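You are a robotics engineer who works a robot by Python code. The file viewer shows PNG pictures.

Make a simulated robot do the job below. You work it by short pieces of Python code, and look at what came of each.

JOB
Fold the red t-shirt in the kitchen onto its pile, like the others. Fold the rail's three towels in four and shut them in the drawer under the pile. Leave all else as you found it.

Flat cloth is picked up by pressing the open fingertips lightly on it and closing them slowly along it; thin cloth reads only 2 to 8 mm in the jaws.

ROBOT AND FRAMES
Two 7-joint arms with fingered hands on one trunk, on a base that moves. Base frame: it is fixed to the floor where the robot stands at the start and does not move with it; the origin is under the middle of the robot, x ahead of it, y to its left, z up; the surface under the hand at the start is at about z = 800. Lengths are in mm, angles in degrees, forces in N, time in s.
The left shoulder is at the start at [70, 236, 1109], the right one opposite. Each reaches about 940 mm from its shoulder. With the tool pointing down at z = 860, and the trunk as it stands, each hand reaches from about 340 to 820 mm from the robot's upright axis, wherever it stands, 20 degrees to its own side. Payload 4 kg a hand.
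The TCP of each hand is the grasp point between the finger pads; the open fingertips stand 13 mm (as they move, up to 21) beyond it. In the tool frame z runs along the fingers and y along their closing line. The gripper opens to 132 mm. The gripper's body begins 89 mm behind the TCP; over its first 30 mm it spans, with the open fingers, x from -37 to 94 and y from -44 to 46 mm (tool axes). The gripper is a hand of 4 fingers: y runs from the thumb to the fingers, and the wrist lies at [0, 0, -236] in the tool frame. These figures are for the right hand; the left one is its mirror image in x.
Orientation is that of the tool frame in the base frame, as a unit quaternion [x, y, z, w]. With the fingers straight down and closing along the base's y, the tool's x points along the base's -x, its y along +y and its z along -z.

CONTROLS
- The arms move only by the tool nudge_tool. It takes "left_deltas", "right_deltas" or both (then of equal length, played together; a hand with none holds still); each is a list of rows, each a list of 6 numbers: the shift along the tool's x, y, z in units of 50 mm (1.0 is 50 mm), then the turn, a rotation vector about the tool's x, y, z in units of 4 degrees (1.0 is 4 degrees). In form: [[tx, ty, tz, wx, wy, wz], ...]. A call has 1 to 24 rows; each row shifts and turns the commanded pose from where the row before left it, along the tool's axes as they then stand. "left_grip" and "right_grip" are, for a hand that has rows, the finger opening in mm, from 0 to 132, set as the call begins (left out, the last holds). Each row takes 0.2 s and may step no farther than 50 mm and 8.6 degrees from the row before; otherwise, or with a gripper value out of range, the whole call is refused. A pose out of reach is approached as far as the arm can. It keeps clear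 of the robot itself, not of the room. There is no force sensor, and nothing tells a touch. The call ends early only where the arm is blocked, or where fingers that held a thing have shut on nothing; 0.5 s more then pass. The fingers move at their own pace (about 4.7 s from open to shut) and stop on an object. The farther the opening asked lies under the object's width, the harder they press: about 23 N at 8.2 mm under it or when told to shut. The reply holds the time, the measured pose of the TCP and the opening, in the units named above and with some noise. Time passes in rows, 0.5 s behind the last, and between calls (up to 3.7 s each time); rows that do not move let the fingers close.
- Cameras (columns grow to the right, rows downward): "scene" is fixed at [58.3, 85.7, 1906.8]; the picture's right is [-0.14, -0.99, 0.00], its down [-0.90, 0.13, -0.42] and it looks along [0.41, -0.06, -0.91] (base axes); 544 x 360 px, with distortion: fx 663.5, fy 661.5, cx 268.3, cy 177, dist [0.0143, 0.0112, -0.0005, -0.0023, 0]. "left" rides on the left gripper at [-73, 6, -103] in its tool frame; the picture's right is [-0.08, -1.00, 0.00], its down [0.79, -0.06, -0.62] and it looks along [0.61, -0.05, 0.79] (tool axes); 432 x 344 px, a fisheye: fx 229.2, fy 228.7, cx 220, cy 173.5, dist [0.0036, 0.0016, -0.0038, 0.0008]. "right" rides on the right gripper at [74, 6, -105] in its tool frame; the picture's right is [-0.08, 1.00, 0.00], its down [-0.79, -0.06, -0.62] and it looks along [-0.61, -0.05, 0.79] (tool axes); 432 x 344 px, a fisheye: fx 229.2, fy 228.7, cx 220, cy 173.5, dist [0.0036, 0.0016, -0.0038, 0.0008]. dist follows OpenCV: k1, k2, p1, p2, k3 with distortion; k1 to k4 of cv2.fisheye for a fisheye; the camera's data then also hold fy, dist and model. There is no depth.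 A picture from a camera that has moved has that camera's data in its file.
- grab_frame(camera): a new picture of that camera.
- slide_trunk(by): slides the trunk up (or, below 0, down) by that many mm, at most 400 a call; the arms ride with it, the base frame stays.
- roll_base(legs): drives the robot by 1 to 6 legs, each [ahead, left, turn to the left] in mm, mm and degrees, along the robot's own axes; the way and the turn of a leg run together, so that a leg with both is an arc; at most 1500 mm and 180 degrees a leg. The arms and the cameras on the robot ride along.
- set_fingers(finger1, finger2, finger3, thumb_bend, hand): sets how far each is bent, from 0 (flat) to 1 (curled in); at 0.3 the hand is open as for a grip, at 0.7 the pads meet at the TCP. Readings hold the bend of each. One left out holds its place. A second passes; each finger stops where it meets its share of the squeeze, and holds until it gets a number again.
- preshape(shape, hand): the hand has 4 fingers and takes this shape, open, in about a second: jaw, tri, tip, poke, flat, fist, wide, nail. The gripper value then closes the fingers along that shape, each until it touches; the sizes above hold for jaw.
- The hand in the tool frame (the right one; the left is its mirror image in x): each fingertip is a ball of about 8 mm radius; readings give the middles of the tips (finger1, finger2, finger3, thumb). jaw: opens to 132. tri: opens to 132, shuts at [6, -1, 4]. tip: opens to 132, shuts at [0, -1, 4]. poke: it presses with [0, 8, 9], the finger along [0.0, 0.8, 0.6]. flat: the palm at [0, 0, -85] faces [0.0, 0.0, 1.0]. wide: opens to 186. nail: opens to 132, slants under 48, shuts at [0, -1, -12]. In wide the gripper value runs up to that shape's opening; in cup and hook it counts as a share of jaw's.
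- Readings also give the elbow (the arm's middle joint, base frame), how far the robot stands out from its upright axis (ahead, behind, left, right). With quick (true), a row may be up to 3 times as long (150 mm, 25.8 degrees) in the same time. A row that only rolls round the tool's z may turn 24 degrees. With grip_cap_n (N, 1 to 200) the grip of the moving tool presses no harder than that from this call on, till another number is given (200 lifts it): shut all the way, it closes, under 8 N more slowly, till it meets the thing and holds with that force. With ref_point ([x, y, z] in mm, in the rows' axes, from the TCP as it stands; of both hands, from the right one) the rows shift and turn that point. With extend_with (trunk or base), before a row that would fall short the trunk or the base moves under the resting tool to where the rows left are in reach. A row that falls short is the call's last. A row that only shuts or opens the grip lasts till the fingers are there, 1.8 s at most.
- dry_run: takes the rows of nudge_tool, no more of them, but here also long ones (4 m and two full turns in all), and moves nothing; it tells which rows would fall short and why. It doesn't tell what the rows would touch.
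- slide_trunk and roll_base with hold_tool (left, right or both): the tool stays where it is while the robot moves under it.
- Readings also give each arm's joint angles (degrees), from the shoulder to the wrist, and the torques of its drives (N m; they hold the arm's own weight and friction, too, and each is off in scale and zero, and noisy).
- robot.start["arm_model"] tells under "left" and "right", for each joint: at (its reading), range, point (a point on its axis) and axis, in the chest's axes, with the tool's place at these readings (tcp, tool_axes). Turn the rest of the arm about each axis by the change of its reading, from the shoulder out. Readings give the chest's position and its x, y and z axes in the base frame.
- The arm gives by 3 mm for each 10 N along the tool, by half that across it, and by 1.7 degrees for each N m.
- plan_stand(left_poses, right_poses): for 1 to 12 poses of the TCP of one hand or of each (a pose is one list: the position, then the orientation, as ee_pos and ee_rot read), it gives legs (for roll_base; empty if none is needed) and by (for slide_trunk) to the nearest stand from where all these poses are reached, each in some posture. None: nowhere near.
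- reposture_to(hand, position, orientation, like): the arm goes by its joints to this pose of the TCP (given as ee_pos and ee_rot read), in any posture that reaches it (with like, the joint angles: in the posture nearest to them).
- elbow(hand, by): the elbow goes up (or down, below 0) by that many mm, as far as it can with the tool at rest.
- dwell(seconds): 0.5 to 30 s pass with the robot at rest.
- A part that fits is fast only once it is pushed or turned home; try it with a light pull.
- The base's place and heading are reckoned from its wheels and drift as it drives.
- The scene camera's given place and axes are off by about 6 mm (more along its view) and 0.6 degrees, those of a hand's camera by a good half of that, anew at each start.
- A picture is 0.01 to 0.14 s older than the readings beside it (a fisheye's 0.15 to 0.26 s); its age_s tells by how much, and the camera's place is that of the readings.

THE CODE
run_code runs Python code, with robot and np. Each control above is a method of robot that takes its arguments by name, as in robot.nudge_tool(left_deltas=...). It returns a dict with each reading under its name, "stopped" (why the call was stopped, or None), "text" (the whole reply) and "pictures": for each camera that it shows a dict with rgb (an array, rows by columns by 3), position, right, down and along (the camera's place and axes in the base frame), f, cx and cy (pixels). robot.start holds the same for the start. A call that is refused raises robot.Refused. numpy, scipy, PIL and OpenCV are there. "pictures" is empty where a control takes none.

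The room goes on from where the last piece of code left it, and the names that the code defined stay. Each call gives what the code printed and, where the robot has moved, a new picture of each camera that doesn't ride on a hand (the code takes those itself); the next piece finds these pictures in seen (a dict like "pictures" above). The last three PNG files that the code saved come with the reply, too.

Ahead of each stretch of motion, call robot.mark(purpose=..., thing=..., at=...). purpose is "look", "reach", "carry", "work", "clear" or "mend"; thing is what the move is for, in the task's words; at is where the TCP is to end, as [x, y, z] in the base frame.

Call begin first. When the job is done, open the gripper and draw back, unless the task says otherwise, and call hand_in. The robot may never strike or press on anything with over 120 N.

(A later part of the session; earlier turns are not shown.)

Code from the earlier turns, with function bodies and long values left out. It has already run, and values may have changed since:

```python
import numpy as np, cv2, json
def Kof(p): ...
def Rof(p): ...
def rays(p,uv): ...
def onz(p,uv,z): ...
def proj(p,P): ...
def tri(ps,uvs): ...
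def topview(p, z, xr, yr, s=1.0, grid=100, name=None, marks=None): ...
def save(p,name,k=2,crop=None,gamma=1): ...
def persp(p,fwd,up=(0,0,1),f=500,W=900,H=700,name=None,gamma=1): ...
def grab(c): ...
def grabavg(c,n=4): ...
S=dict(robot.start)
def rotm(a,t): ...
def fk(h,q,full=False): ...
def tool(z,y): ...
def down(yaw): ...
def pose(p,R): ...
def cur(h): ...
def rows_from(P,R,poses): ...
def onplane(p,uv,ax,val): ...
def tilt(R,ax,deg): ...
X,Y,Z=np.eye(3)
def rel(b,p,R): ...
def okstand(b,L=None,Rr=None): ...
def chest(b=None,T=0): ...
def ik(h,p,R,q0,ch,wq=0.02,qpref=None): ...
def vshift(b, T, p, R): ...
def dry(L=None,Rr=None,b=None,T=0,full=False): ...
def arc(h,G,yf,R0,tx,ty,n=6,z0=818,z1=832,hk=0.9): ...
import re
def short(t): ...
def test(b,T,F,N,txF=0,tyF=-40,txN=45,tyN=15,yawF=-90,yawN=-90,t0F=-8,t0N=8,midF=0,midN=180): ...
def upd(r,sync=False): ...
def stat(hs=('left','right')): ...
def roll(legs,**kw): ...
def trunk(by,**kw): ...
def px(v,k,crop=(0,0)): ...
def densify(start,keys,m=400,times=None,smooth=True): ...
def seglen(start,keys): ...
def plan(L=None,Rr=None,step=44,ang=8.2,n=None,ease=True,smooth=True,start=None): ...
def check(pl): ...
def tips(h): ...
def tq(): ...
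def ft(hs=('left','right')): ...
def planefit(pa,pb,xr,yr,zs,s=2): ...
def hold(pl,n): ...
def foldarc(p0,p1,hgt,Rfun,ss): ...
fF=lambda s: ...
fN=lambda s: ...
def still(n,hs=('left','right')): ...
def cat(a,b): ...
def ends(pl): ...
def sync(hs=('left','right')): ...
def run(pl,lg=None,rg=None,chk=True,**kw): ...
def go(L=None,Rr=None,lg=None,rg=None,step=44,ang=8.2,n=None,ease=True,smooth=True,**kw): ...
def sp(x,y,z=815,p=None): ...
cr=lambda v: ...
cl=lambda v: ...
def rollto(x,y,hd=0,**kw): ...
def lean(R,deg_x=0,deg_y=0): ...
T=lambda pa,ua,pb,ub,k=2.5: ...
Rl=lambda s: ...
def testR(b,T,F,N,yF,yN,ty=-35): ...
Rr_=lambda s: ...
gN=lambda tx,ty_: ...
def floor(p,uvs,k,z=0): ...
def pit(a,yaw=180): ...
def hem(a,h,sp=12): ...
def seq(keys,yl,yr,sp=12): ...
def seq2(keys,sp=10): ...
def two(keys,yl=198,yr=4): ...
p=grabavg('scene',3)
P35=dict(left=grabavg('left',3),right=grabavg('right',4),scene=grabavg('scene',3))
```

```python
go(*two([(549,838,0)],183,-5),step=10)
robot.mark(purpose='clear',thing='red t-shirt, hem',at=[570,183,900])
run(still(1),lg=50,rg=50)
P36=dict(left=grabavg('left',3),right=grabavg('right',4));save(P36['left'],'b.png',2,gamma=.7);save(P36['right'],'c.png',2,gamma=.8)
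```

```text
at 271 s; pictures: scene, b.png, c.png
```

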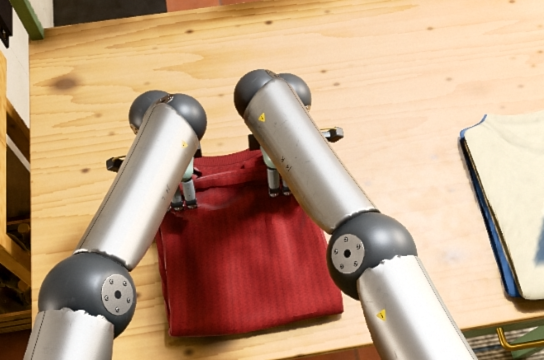

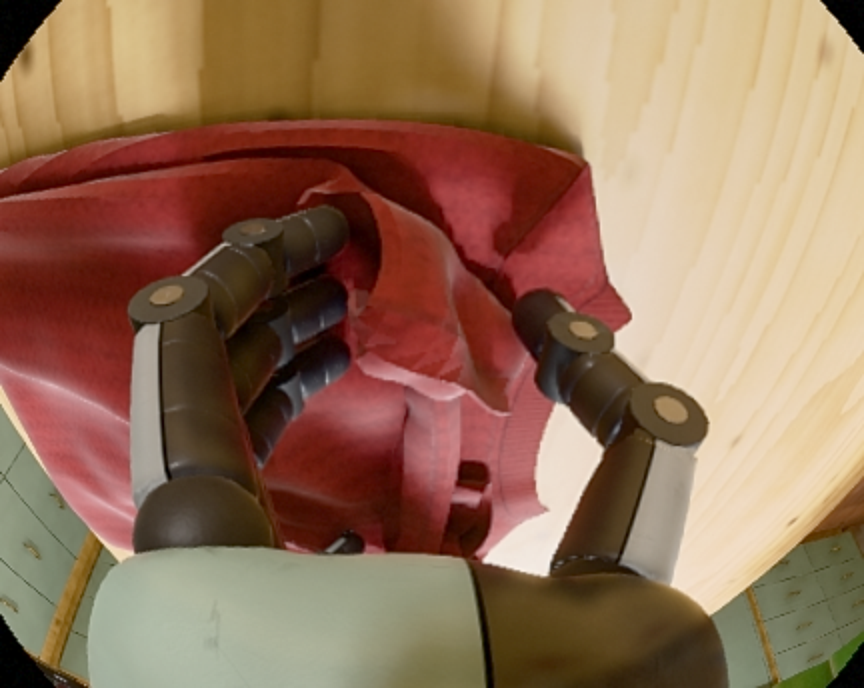

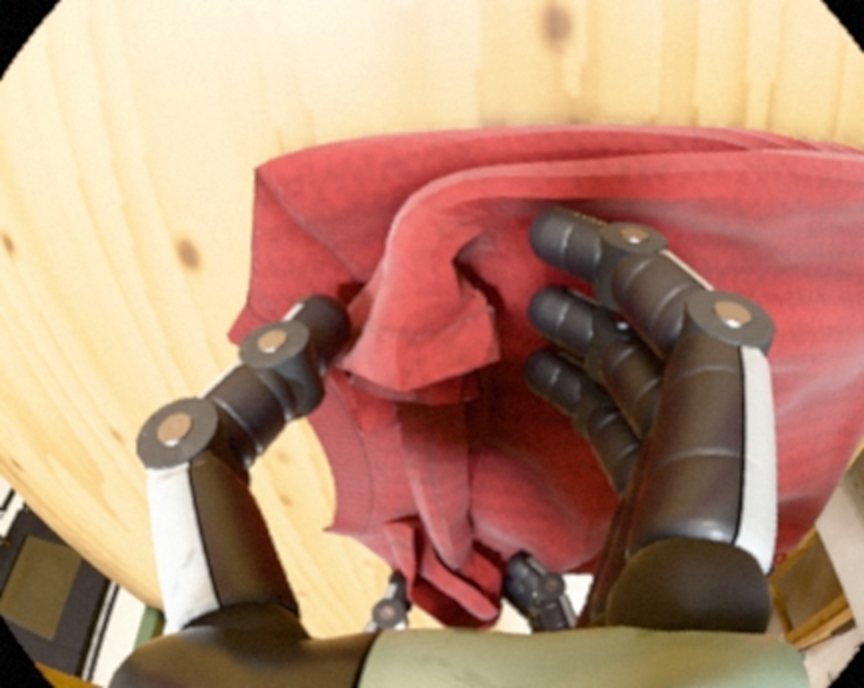

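```python
robot.mark(purpose='work',thing='red t-shirt, tip the hem down flat',at=[622,183,848])
go(*two([(575,848,12),(622,846,22)],183,-5),step=12,ang=4);stat()
P36=dict(left=grabavg('left',3),right=grabavg('right',4),scene=grabavg('scene',3));save(P36['left'],'b.png',2,gamma=.7);save(P36['right'],'c.png',2,gamma=.8)
topview(P36['scene'],808,(150,800),(-450,400),1.3,name='a.png',grid=50)
```

```text
left [621.6 181.8 845.8] err [-0.4 -1.2 -0.2] 0.2 w 50.4 q [91, 0, -127, 44, -48, 10, -38]
right [622.   -5.  848.6] err [ 0.   0.  -0.4] 0.2 w 50.2 q [86, 9, -107, 46, -57, -4, -54]
t 273.7 base [-155.8, 110.7, 0.0] chest [-145.8, 110.7, 1245.9]
at 274 s; pictures: scene, b.png, c.png, a.png
```

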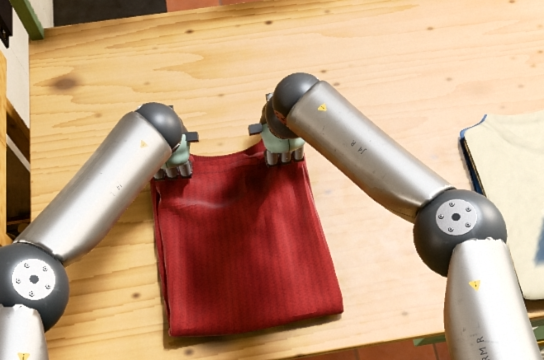

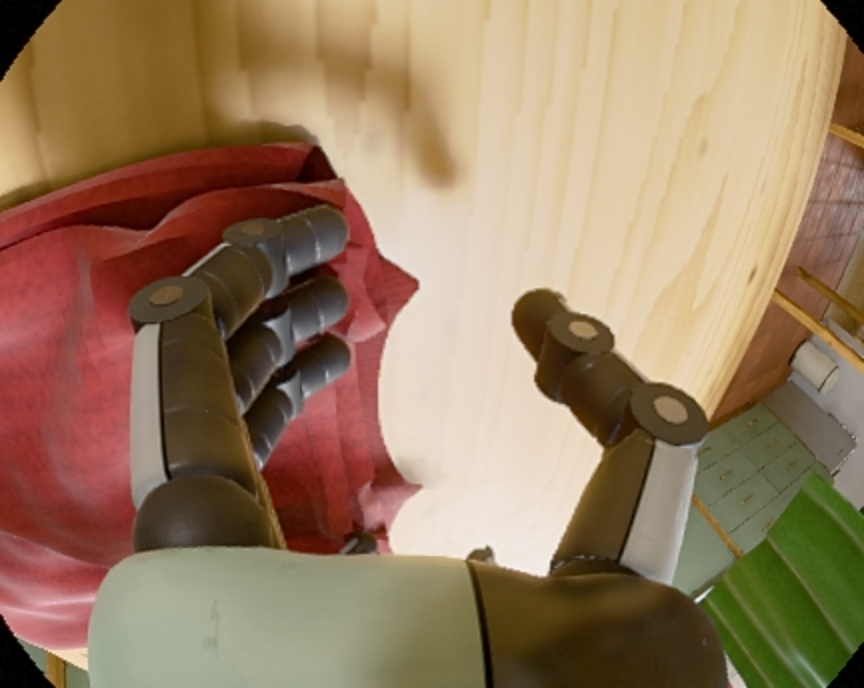

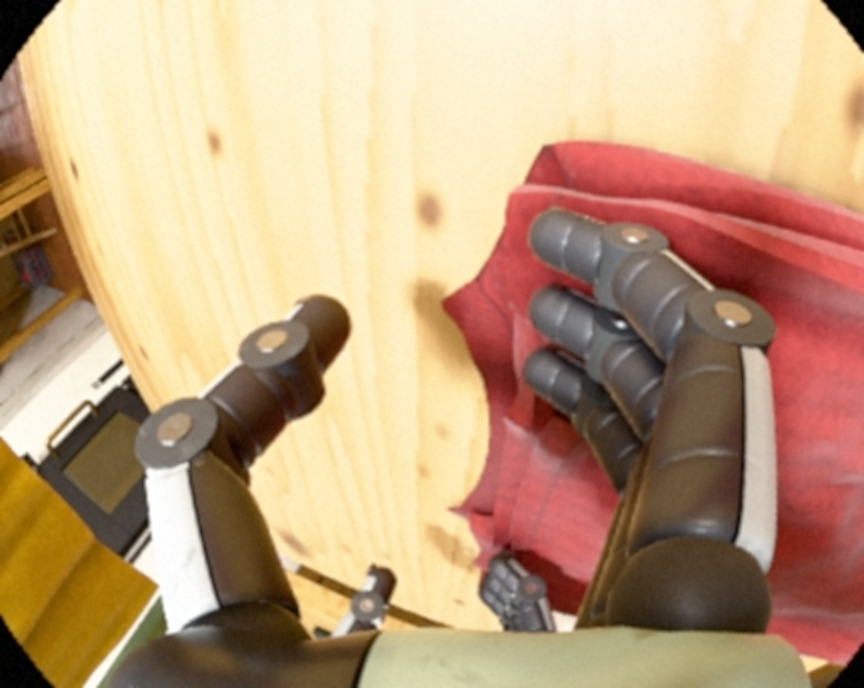

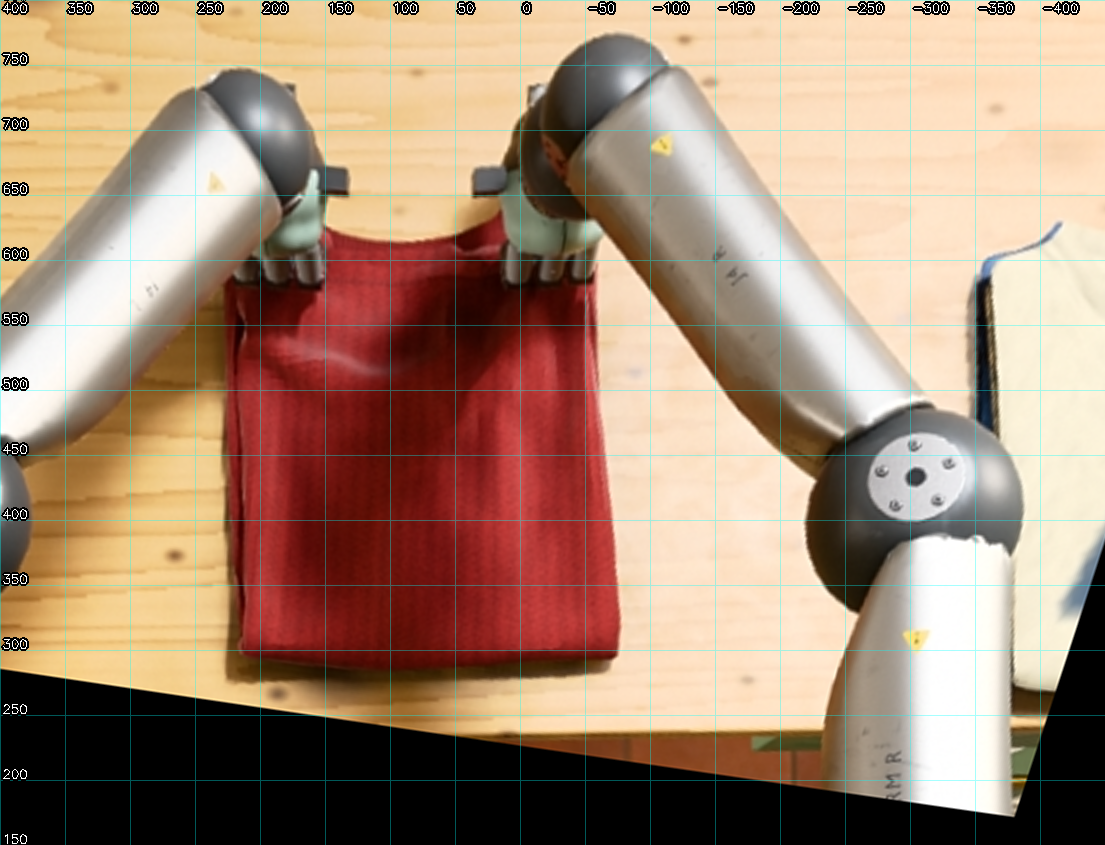

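```python
robot.mark(purpose='clear',thing='red t-shirt, folded',at=[590,185,920])
go(*two([(615,885,22),(560,935,12)],190,-10),step=30,lg=40,rg=40);stat()
P37=dict(scene=grabavg('scene',4),left=grabavg('left',3),right=grabavg('right',4))
topview(P37['scene'],815,(150,800),(-450,400),1.3,name='a.png',grid=50)
def ro(tx,ty=0): return tilt(tilt(down(180),X,tx),Y,ty)
def tst(opt,b,T_,y,tx,z=835,tyN=0,tyF=0):
    Np=[((560,b[1]+(-60 if opt=='A' else 60),950),ro(0)),((400,y,900),ro(tx/2,tyN)),((335,y,z),ro(tx,tyN))]
    Fp=[((560,b[1]+(200 if opt=='A' else -200),950),ro(0)),((560,(y+b[1]+(200 if opt=='A' else -200))/2,920),ro(tx/2,tyF)),((555,y,z),ro(tx,tyF))]
    t=short(dry(*((Fp,Np) if opt=='A' else (Np,Fp)),b,T_,full=True))
    return 'ok' if t==['every row is in reach'] else t
for opt in 'AB':
  for b in [(-80,110,0),(-80,200,0),(-80,280,0),(-60,110,20),(-60,0,30)]:
    print(opt,b,tst(opt,b,140,202,0,815))
```

```text
left [559.6 189.6 935.9] err [-0.4 -0.4  0.9] 0.2 w 41.1 q [103, 6, -121, 59, -63, 16, -35]
right [560.2 -10.2 937.6] err [ 0.2 -0.2 -0.4] 0.2 w 39.5 q [97, 14, -105, 59, -73, 4, -45]
t 275.1 base [-155.9, 110.7, 0.0] chest [-146.3, 110.7, 1245.9]
A (-80, 110, 0) ok
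A (-80, 200, 0) ok
A (-80, 280, 0) ok
A (-60, 110, 20) ['l:2,3 the arm would meet the other arm 12.0/0.0', 'r:2 the arm would meet the other arm 27.0/0.0']
A (-60, 0, 30) ["l:1,2,3 the arm would meet the robot's b 49.0/6.0", 'r:2,3 the arm would meet the other arm 112.0/0.0']
B (-80, 110, 0) ['r:3 joint 2, 3 at its end (1 is at t 16.0/0.0']
B (-80, 200, 0) ok
B (-80, 280, 0) ok
B (-60, 110, 20) ['l:1 joint 2 at its end (1 is at the  47.0/4.0']
B (-60, 0, 30) ['l:1,2 joint 2 at its end (1 is at the  143.0/12.0']
at 275 s; pictures: scene, a.png
```

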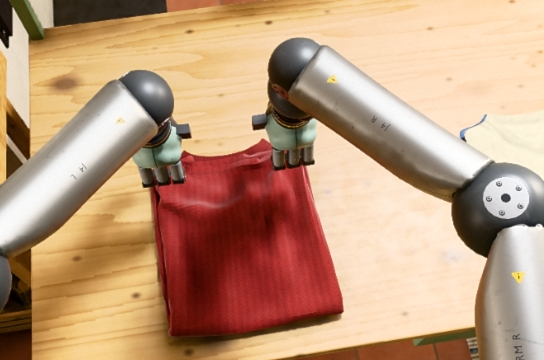

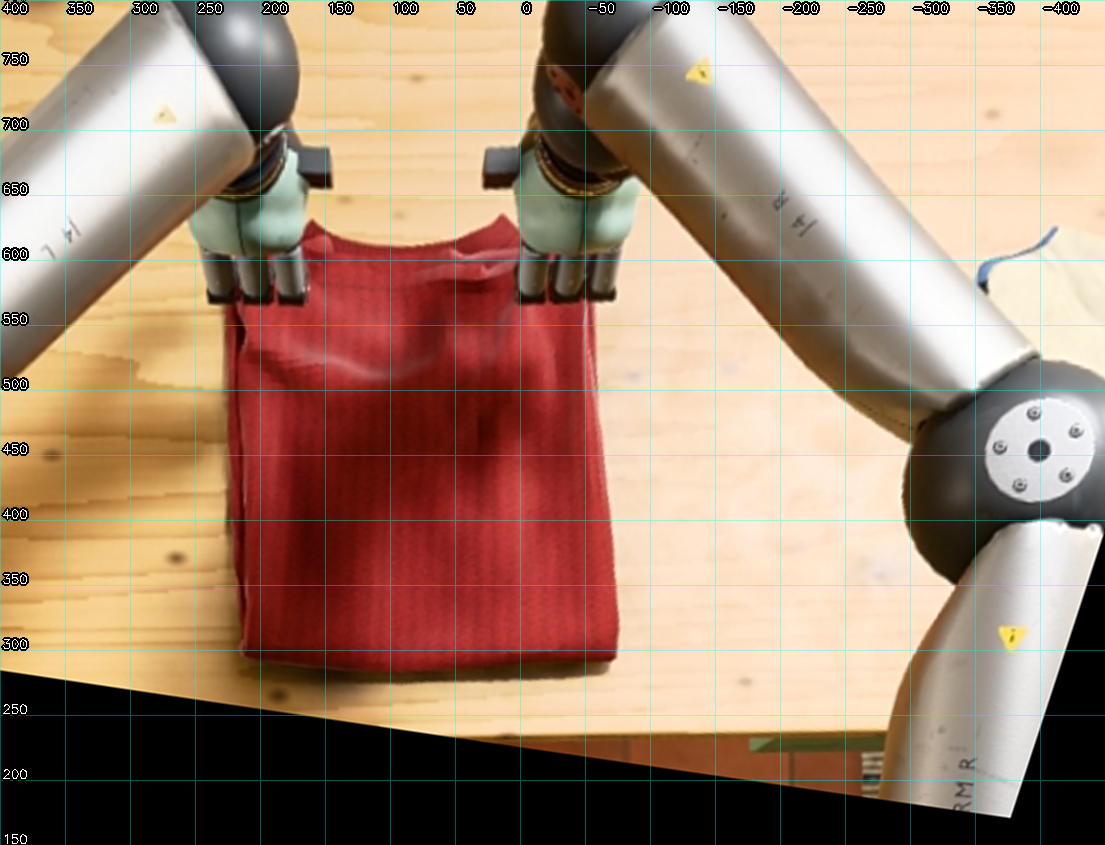

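```python
def tst2(opt,b,T_,tx,y=-600,z=850,tyN=0,tyF=0,yrel0=0):
    y0=b[1]+yrel0
    Np=[((560,b[1]+(-60 if opt=='A' else 60),950),ro(0)),((335,y0,830),ro(0)),((335,y0,950),ro(tx*.4,tyN*.4)),((335,(y0+y)/2,1000),ro(tx*.7,tyN*.7)),((335,y,z),ro(tx,tyN))]
    Fp=[((560,b[1]+(200 if opt=='A' else -200),950),ro(0)),((555,y0,830),ro(0)),((555,y0,950),ro(tx*.4,tyF*.4)),((555,(y0+y)/2,1000),ro(tx*.7,tyF*.7)),((555,y,z),ro(tx,tyF))]
    t=short(dry(*((Fp,Np) if opt=='A' else (Np,Fp)),b,T_,full=True))
    return 'ok' if t==['every row is in reach'] else [x[:34]+x[-9:] for x in t]
for opt in 'AB':
  for by in (-640,-720,-800,-880):
    print(opt,by,[(tx,tst2(opt,(-85,by,0),140,tx,yrel0=60 if opt=='A' else -20)) for tx in (45,60,75)])
```

```text
A -640 [(45, ['l:4,5 the arm would meet the other36.0/10.0']), (60, ['l:4,5 joint 2, 3, 5 at its end (1 51.0/18.0']), (75, ['l:3,4,5 joint 2, 3, 5 at its end ( 27.0/7.0'])]
A -720 [(45, ['l:4,5 joint 2, 3, 5 at its end (1  27.0/6.0']), (60, ['l:4,5 joint 2, 3, 5 at its end (1 58.0/18.0']), (75, ['l:3,4,5 joint 2, 3, 5 at its end ( 27.0/7.0'])]
A -800 [(45, ['l:4,5 joint 3, 5 at its end (1 is  11.0/2.0']), (60, ['l:4,5 joint 2, 3, 5 at its end (1 85.0/18.0']), (75, ['l:3,4,5 joint 2, 3, 5 at its end ( 27.0/7.0'])]
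A -880 [(45, 'ok'), (60, ['l:4,5 joint 2, 3, 5 at its end (1 20.0/18.0', 'r:4 the arm would meet the other a91.0/13.0']), (75, ['l:3,4,5 joint 2, 3, 5 at its end ( 27.0/7.0'])]
B -640 [(45, ["l:5 the arm would meet the robot's53.0/13.0"]), (60, ['l:4,5 the arm would meet the robot49.0/15.0']), (75, ['l:3,4,5 the arm would meet the robb 9.0/2.0'])]
B -720 [(45, 'ok'), (60, ['l:4,5 the arm would meet the robot48.0/10.0']), (75, ['l:3,4,5 the arm would meet the robb 9.0/2.0'])]
B -800 [(45, 'ok'), (60, ["l:5 the arm would meet the robot's51.0/15.0"]), (75, ['l:3,4,5 the arm would meet the robb 9.0/2.0'])]
B -880 [(45, 'ok'), (60, ['l:5 joint 3, 5 at its end (1 is at 44.0/4.0', 'r:5 the arm would meet the other am 8.0/1.0']), (75, ['l:3,4,5 the arm would meet the robb 9.0/2.0', 'r:5 the arm would meet the other a 84.0/8.0'])]
at 275 s; pictures: scene
```

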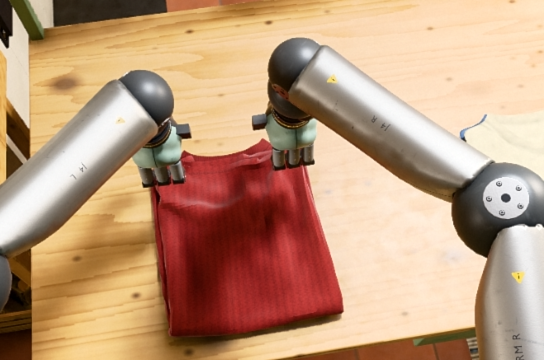

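```python
def tst3(bx,T_,yr,tx,tyN,tyF):
    b=(bx,0,0)
    Np=[((520,130,950),ro(0)),((335,yr,870),ro(0)),((335,yr,815),ro(0)),((335,yr-10,930),ro(20,tyN*.5)),((335,yr,1000),ro(30,tyN*.7)),((335,yr-30,850),ro(tx,tyN))]
    Fp=[((560,-150,950),ro(0)),((555,yr,870),ro(0)),((555,yr,819),ro(0)),((555,yr-10,930),ro(20,tyF*.5)),((555,yr,1000),ro(30,tyF*.7)),((555,yr-30,850),ro(tx,tyF))]
    t=short(dry(Np,Fp,b,T_,full=True))
    return 'ok' if t==['every row is in reach'] else [x[:30]+x[-10:] for x in t]
for bx in (-70,-100):
  for T_ in (140,220):
    for yr in (60,85):
        print(bx,T_,yr,[(tx,tyN,tst3(bx,T_,yr,tx,tyN,0)) for tx,tyN in ((35,10),(45,15))])
```

```text
-70 140 60 [(35, 10, 'ok'), (45, 15, ['l:6 the arm would meet the robb 86.0/9.0'])]
-70 140 85 [(35, 10, 'ok'), (45, 15, ['l:6 the arm would meet the robb 56.0/6.0'])]
-70 220 60 [(35, 10, ['l:6 joint 2, 5 at its end (1 it 11.0/1.0']), (45, 15, ['l:6 joint 2, 5 at its end (1 it 82.0/9.0'])]
-70 220 85 [(35, 10, ['r:2,3 joint 2, 3 at its end (1 t 7.0/0.0']), (45, 15, ['l:6 joint 2, 5 at its end (1 it 58.0/6.0', 'r:2,3 joint 2, 3 at its end (1 t 7.0/0.0'])]
-100 140 60 [(35, 10, ['l:6 joint 2, 5 at its end (1 it 10.0/1.0', 'r:2,3 the arm would meet the om 17.0/0.0']), (45, 15, ['l:6 the arm would meet the rob102.0/11.0', 'r:2,3 the arm would meet the om 17.0/0.0'])]
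-100 140 85 [(35, 10, ['r:2,3 joint 2, 3 at its end (1t 14.0/0.0']), (45, 15, ['l:6 the arm would meet the robb 77.0/8.0', 'r:2,3 joint 2, 3 at its end (1t 14.0/0.0'])]
-100 220 60 [(35, 10, ['l:4,6 the arm would meet the o 94.0/17.0', 'r:2,3 the arm would meet the om 41.0/0.0']), (45, 15, ['l:4,6 the arm would meet the o 95.0/17.0', 'r:2,3 the arm would meet the om 41.0/0.0'])]
-100 220 85 [(35, 10, ['l:4 the arm would meet the oth 96.0/17.0', 'r:2,3,4 joint 2, 3 at its end t 44.0/0.0']), (45, 15, ['l:4,6 the arm would meet the o 95.0/17.0', 'r:2,3,4 joint 2, 3 at its end t 44.0/0.0'])]
at 275 s; pictures: scene
```

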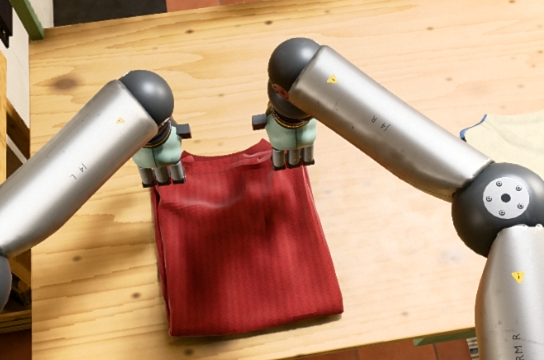

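```python
C=np.array([458,82.])
def spin(p0,p1,z,a0,a1,n=8): return [((*(np.array(p0)+(np.array(p1)-np.array(p0))*s),z),down(a0+(a1-a0)*s)) for s in np.linspace(0,1,n+1)[1:]]
LL=[((430,330,950),pit(10))]
RR=[((*C,880),down(180))]
print(short(dry(LL*2+LL*9,RR+[((*C,822),down(180))]+spin(C,(440,70),822,180,0)+[((335,60,822),down(0))],full=True)))
robot.mark(purpose='reach',thing='red t-shirt, middle of the folded packet',at=[458,82,824])
go(LL*2,[((*C,900),down(180)),((*C,850),down(180))],lg=60,rg=132,n=14)
go(None,[((*C,823),down(180))],step=10);stat(('right',));ft(('right',));print(S['right_width'],S['right_joint torques'])
```

```text
['every row is in reach']
right [457.7  82.2 822.9] err [-0.3  0.2 -0.1] 0.3 w 131.0 q [90, 3, -115, 61, -68, 12, -30]
t 280.2 base [-155.8, 110.7, 0.0] chest [-147.0, 112.4, 1247.1]
right tips z [818.9, 818.7, 818.6, 819.4] bend [0.29, 0.3, 0.3, 0.31] rel z [4.4, 4.5, 4.6, 3.2]
131.0 [20.22, 1.6, 7.96, -2.37, -0.1, 0.29, -0.52]
at 280 s; pictures: scene
```

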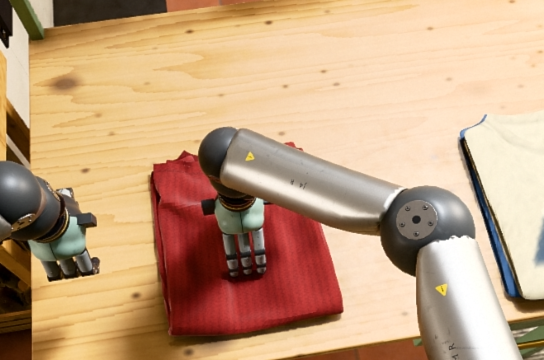

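```python
stat()
p=grab('scene'); save(p,'s.png',2)
```

```text
left [430.1 330.8 949.9] err [ 0.1  0.8 -0.1] 0.1 w 59.8 q [112, 38, -119, 102, -67, 4, -27]
right [457.7  82.2 822.9] err [-0.3  0.2 -0.1] 0.3 w 131.0 q [90, 3, -115, 61, -68, 12, -30]
t 280.2 base [-155.8, 110.7, 0.0] chest [-147.0, 112.4, 1247.1]
at 280 s; pictures: s.png
```

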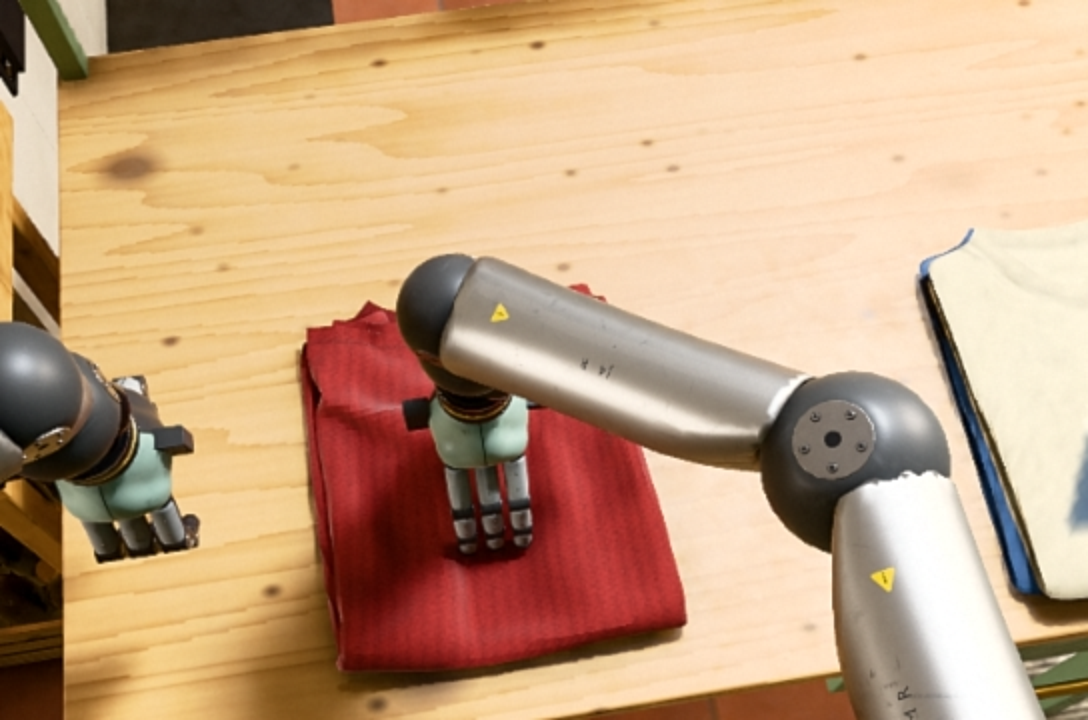

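```python
robot.mark(purpose='work',thing='red t-shirt',at=[458,82,814])
go(Rr=[((458,82,814),down(180))],n=2)
stat(['right']); ft(['right'])
print(S['right_joint torques'] if 'right_joint torques' in S else [k for k in S])
p=grab('right'); save(p,'r.png',2)
```

```text
right [458.3  82.4 818.5] err [0.3 0.4 4.5] 0.4 w 130.8 q [90, 2, -115, 59, -68, 12, -30]
t 281.2 base [-155.9, 110.6, 0.0] chest [-148.3, 112.5, 1247.3]
right tips z [814.7, 814.5, 813.5, 814.8] bend [0.29, 0.3, 0.3, 0.31] rel z [4.4, 4.5, 5.5, 3.2]
[15.99, 1.09, 5.58, -1.71, 0.26, 0.05, -0.4]
at 281 s; pictures: scene, r.png
```

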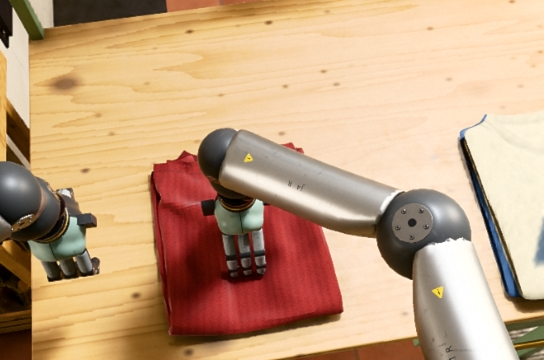

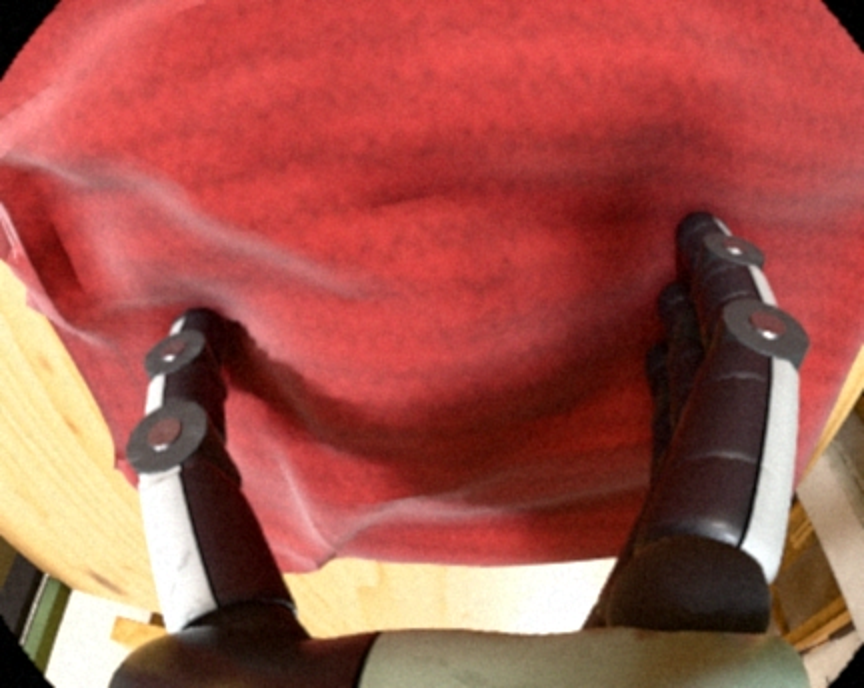

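```python
robot.mark(purpose='work',thing='red t-shirt',at=[440,70,814])
go(Rr=spin((458,82),(462,78),814.5,180,120,4),ang=5)
stat(['right']); ft(['right'])
p=grab('scene'); save(p,'s.png',2)
```

```text
right [461.9  79.1 819. ] err [-0.1  1.1  4.5] 0.9 w 131.8 q [86, 3, -107, 56, -73, 6, 24]
t 284.4 base [-155.8, 110.7, 0.0] chest [-148.3, 112.6, 1246.5]
right tips z [814.8, 815.0, 814.6, 814.7] bend [0.3, 0.3, 0.3, 0.28] rel z [4.8, 4.5, 4.9, 3.8]
at 284 s; pictures: scene, s.png
```

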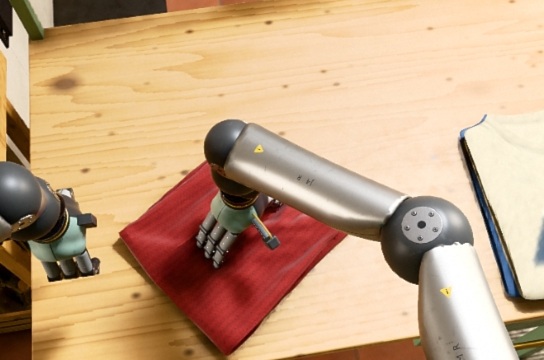

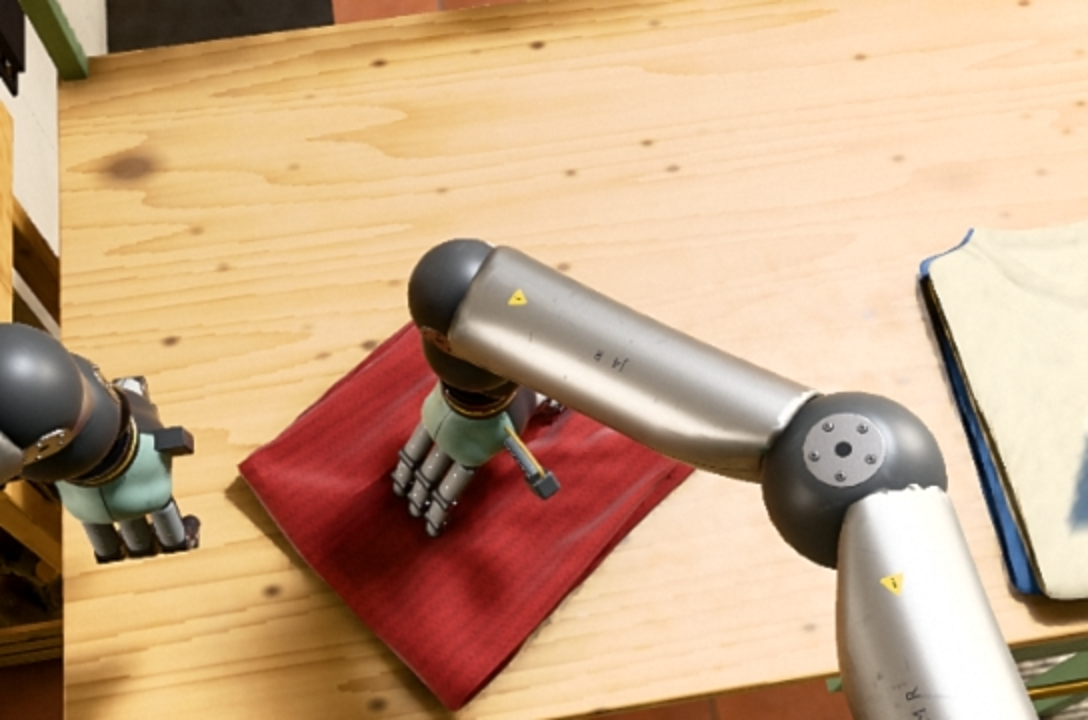

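```python
go(Rr=spin((462,78),(450,70),814.5,120,0,8),ang=6)
stat(['right']); ft(['right'])
p=grab('scene'); save(p,'s.png',2)
topview(p,808,(200,700),(-200,350),1.6,50,'t.png')
p=grab('right'); save(p,'r.png',2)
```

```text
right [450.9  71.7 818.8] err [0.9 1.7 4.3] 0.9 w 130.8 q [86, 7, -106, 63, -73, 3, 147]
t 289.3 base [-155.8, 110.7, 0.0] chest [-148.2, 112.5, 1246.9]
right tips z [814.8, 814.9, 814.4, 815.4] bend [0.3, 0.3, 0.3, 0.31] rel z [4.8, 4.5, 4.9, 2.8]
at 290 s; pictures: scene, s.png, t.png, r.png
```

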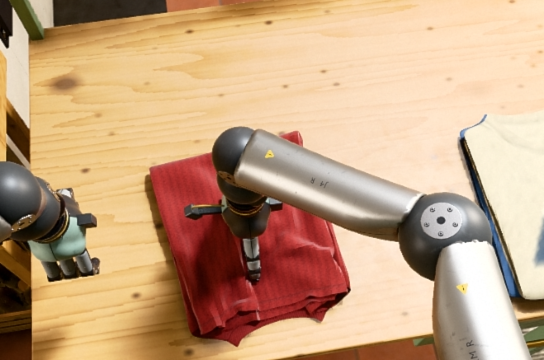

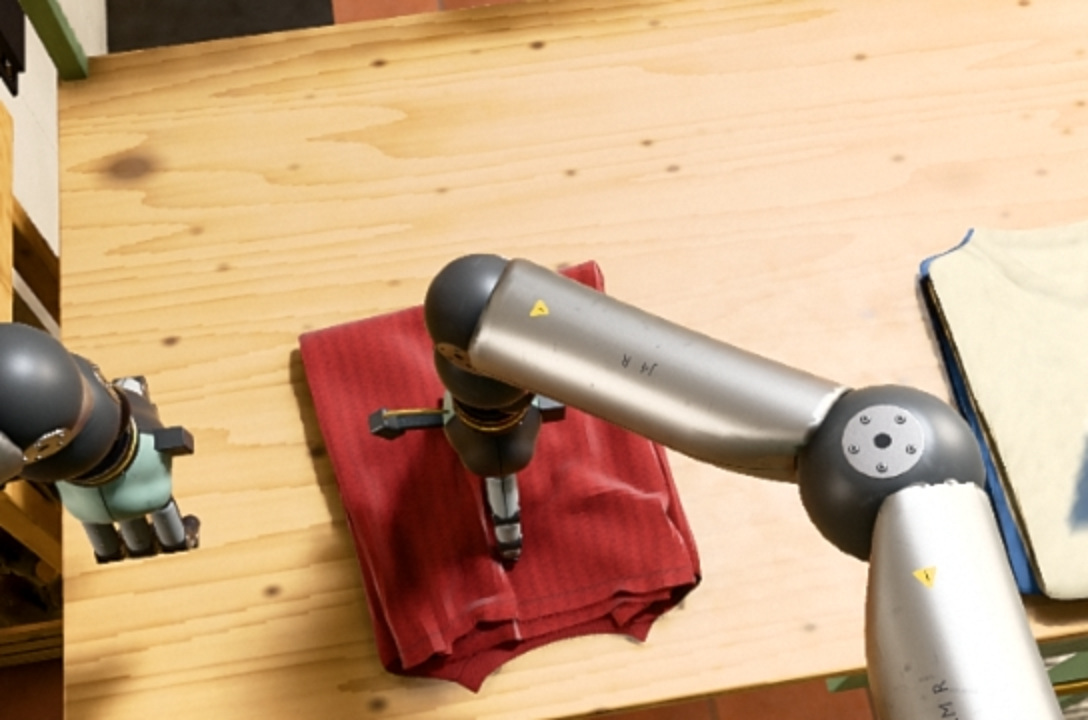

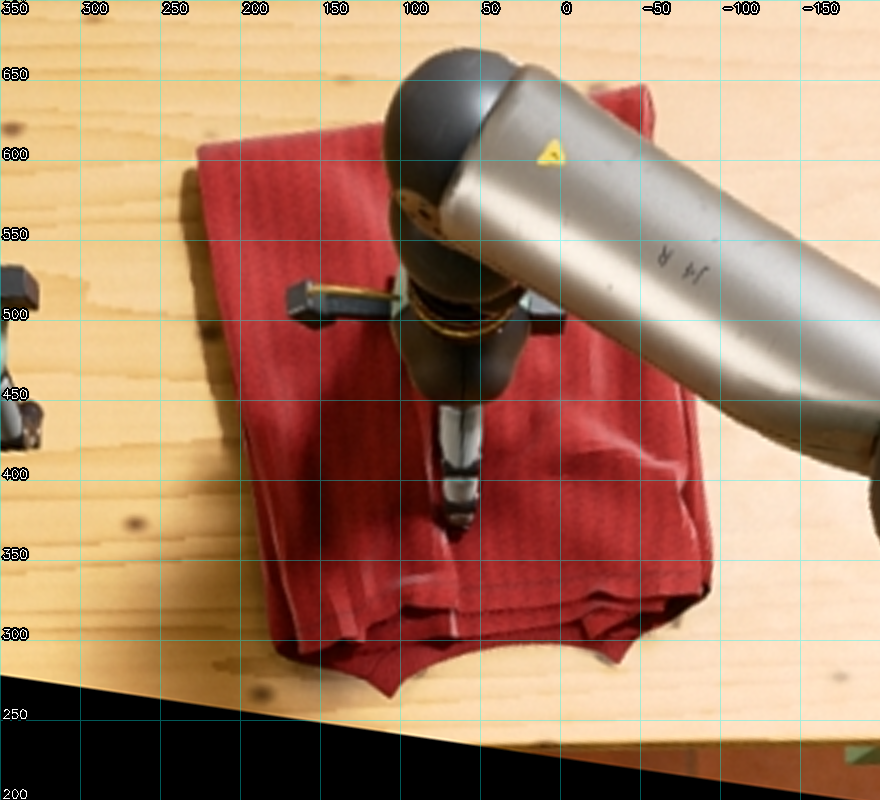

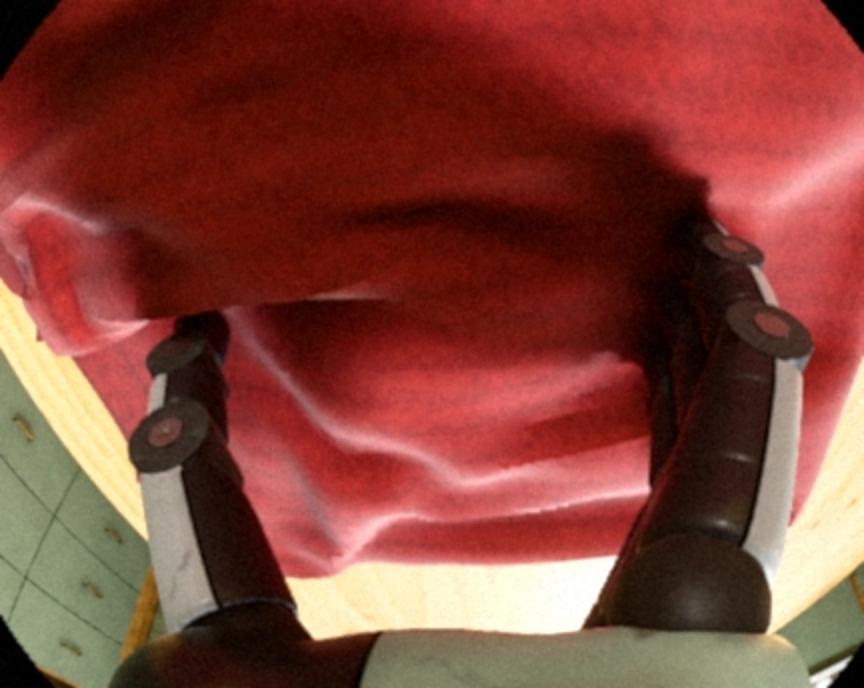

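```python
print([j['range'] for j in robot.start['arm_model']['right']['joints']] if 'joints' in robot.start['arm_model']['right'] else robot.start['arm_model']['right'].keys())
robot.mark(purpose='work',thing='red t-shirt',at=[338,62,814])
pl=plan(Rr=[((420,68,814.5),down(-8)),((338,62,814.5),down(-9))],step=25,ang=3)
print(check(pl))
run(pl)
stat(['right'])
p=grab('scene'); save(p,'s.png',2)
topview(p,808,(150,650),(-200,350),1.6,50,'t.png')
p=grab('right'); save(p,'r.png',2)
```

```text
dict_keys(['at', 'range', 'point', 'axis', 'slides', 'tcp', 'tool_axes'])
(7, ['every row is in reach'])
right [340.1  63.1 818.4] err [2.1 1.1 3.9] 0.9 w 131.6 q [79, 18, -95, 93, -82, -12, 174]
t 291.9 base [-155.8, 110.6, 0.0] chest [-147.8, 111.9, 1245.5]
at 294 s; pictures: scene, s.png, t.png, r.png
```

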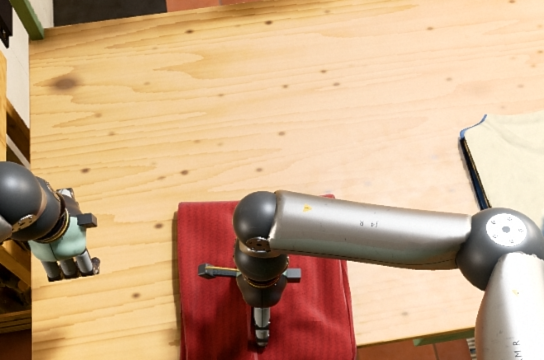

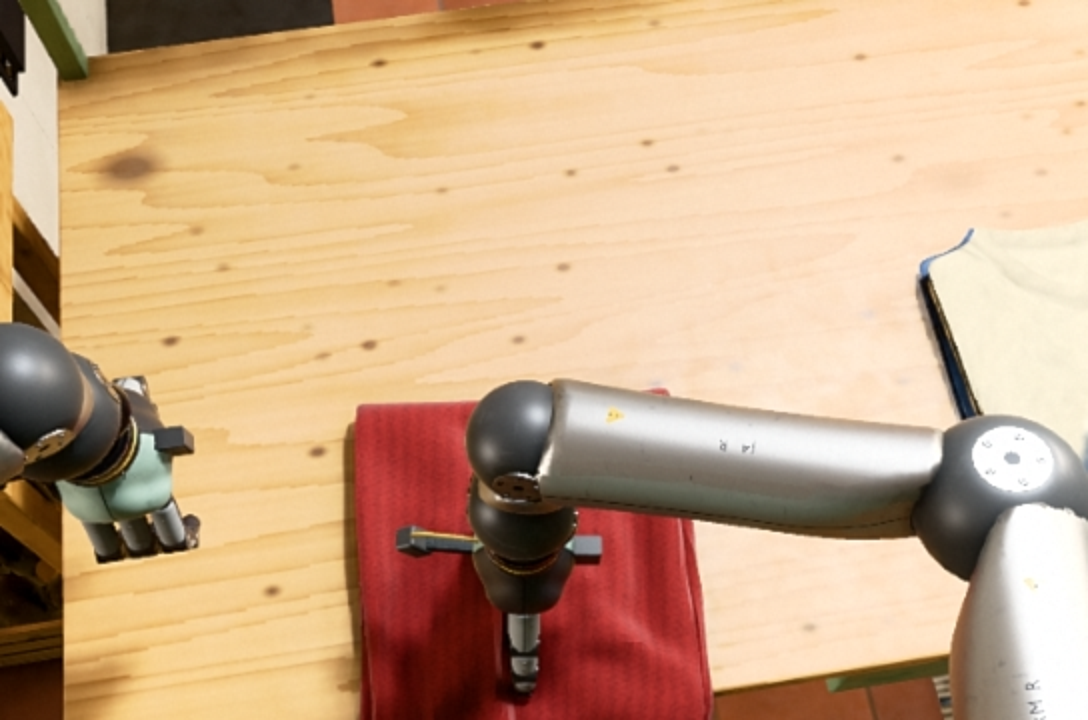

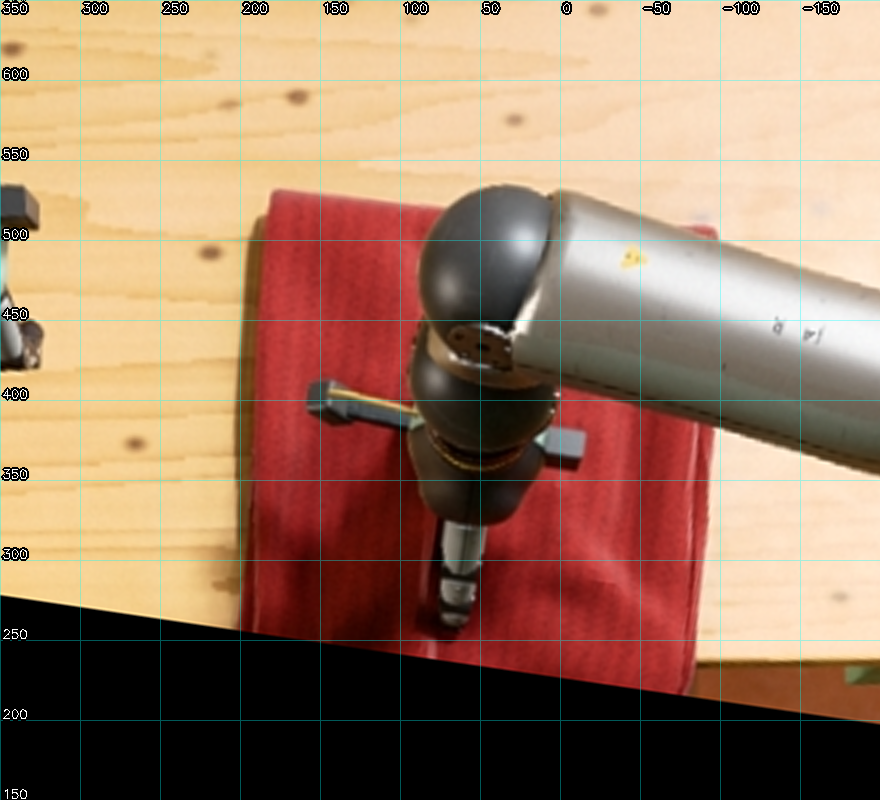

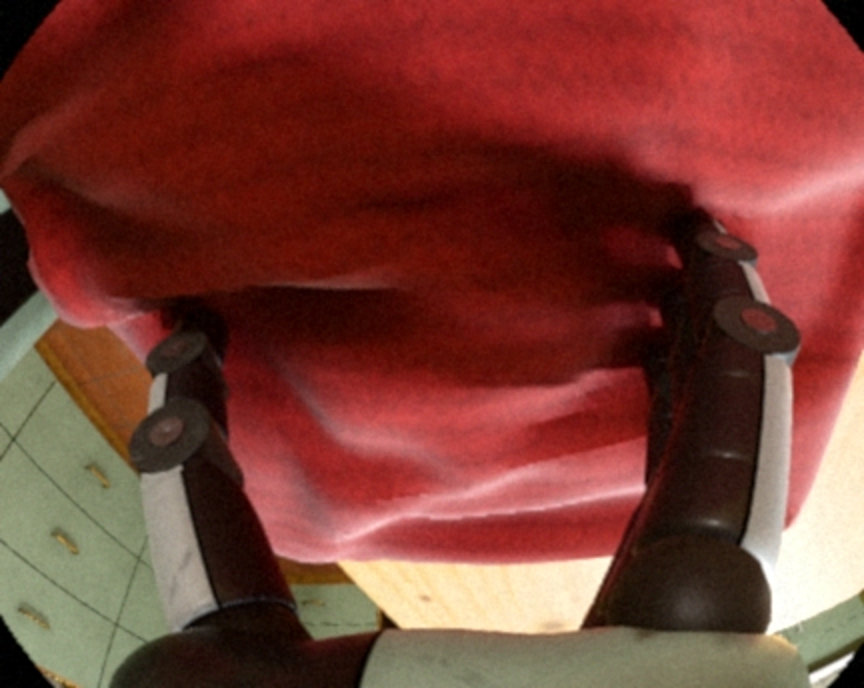

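```python
go(Rr=[((330,62,814.5),down(-5))],n=2)
robot.mark(purpose='clear',thing='red t-shirt',at=[330,62,900])
go(Rr=[((330,62,850),down(-5)),((330,62,900),down(5))],smooth=False)
stat(['right'])
p=grab('scene'); save(p,'s.png',2)
topview(p,808,(150,650),(-200,350),1.6,50,'t.png')
p=grab('right'); save(p,'r.png',2)
topview(p,808,(130,550),(-200,300),1.6,50,'t2.png')
print(robot.start['arm_model']['right']['range'])
```

```text
right [329.1  62.4 900.5] err [-0.9  0.4  0.5] 0.2 w 131.8 q [97, 19, -104, 103, -76, 4, 169]
t 296.6 base [-155.9, 110.7, 0.0] chest [-147.1, 112.0, 1246.7]
[[-66.0, 170.0], [-23.0, 147.0], [-147.0, 147.0], [2.0, 144.0], [-84.0, 84.0], [-115.0, 115.0], [-172.0, 172.0]]
at 297 s; pictures: scene, t.png, r.png, t2.png
```

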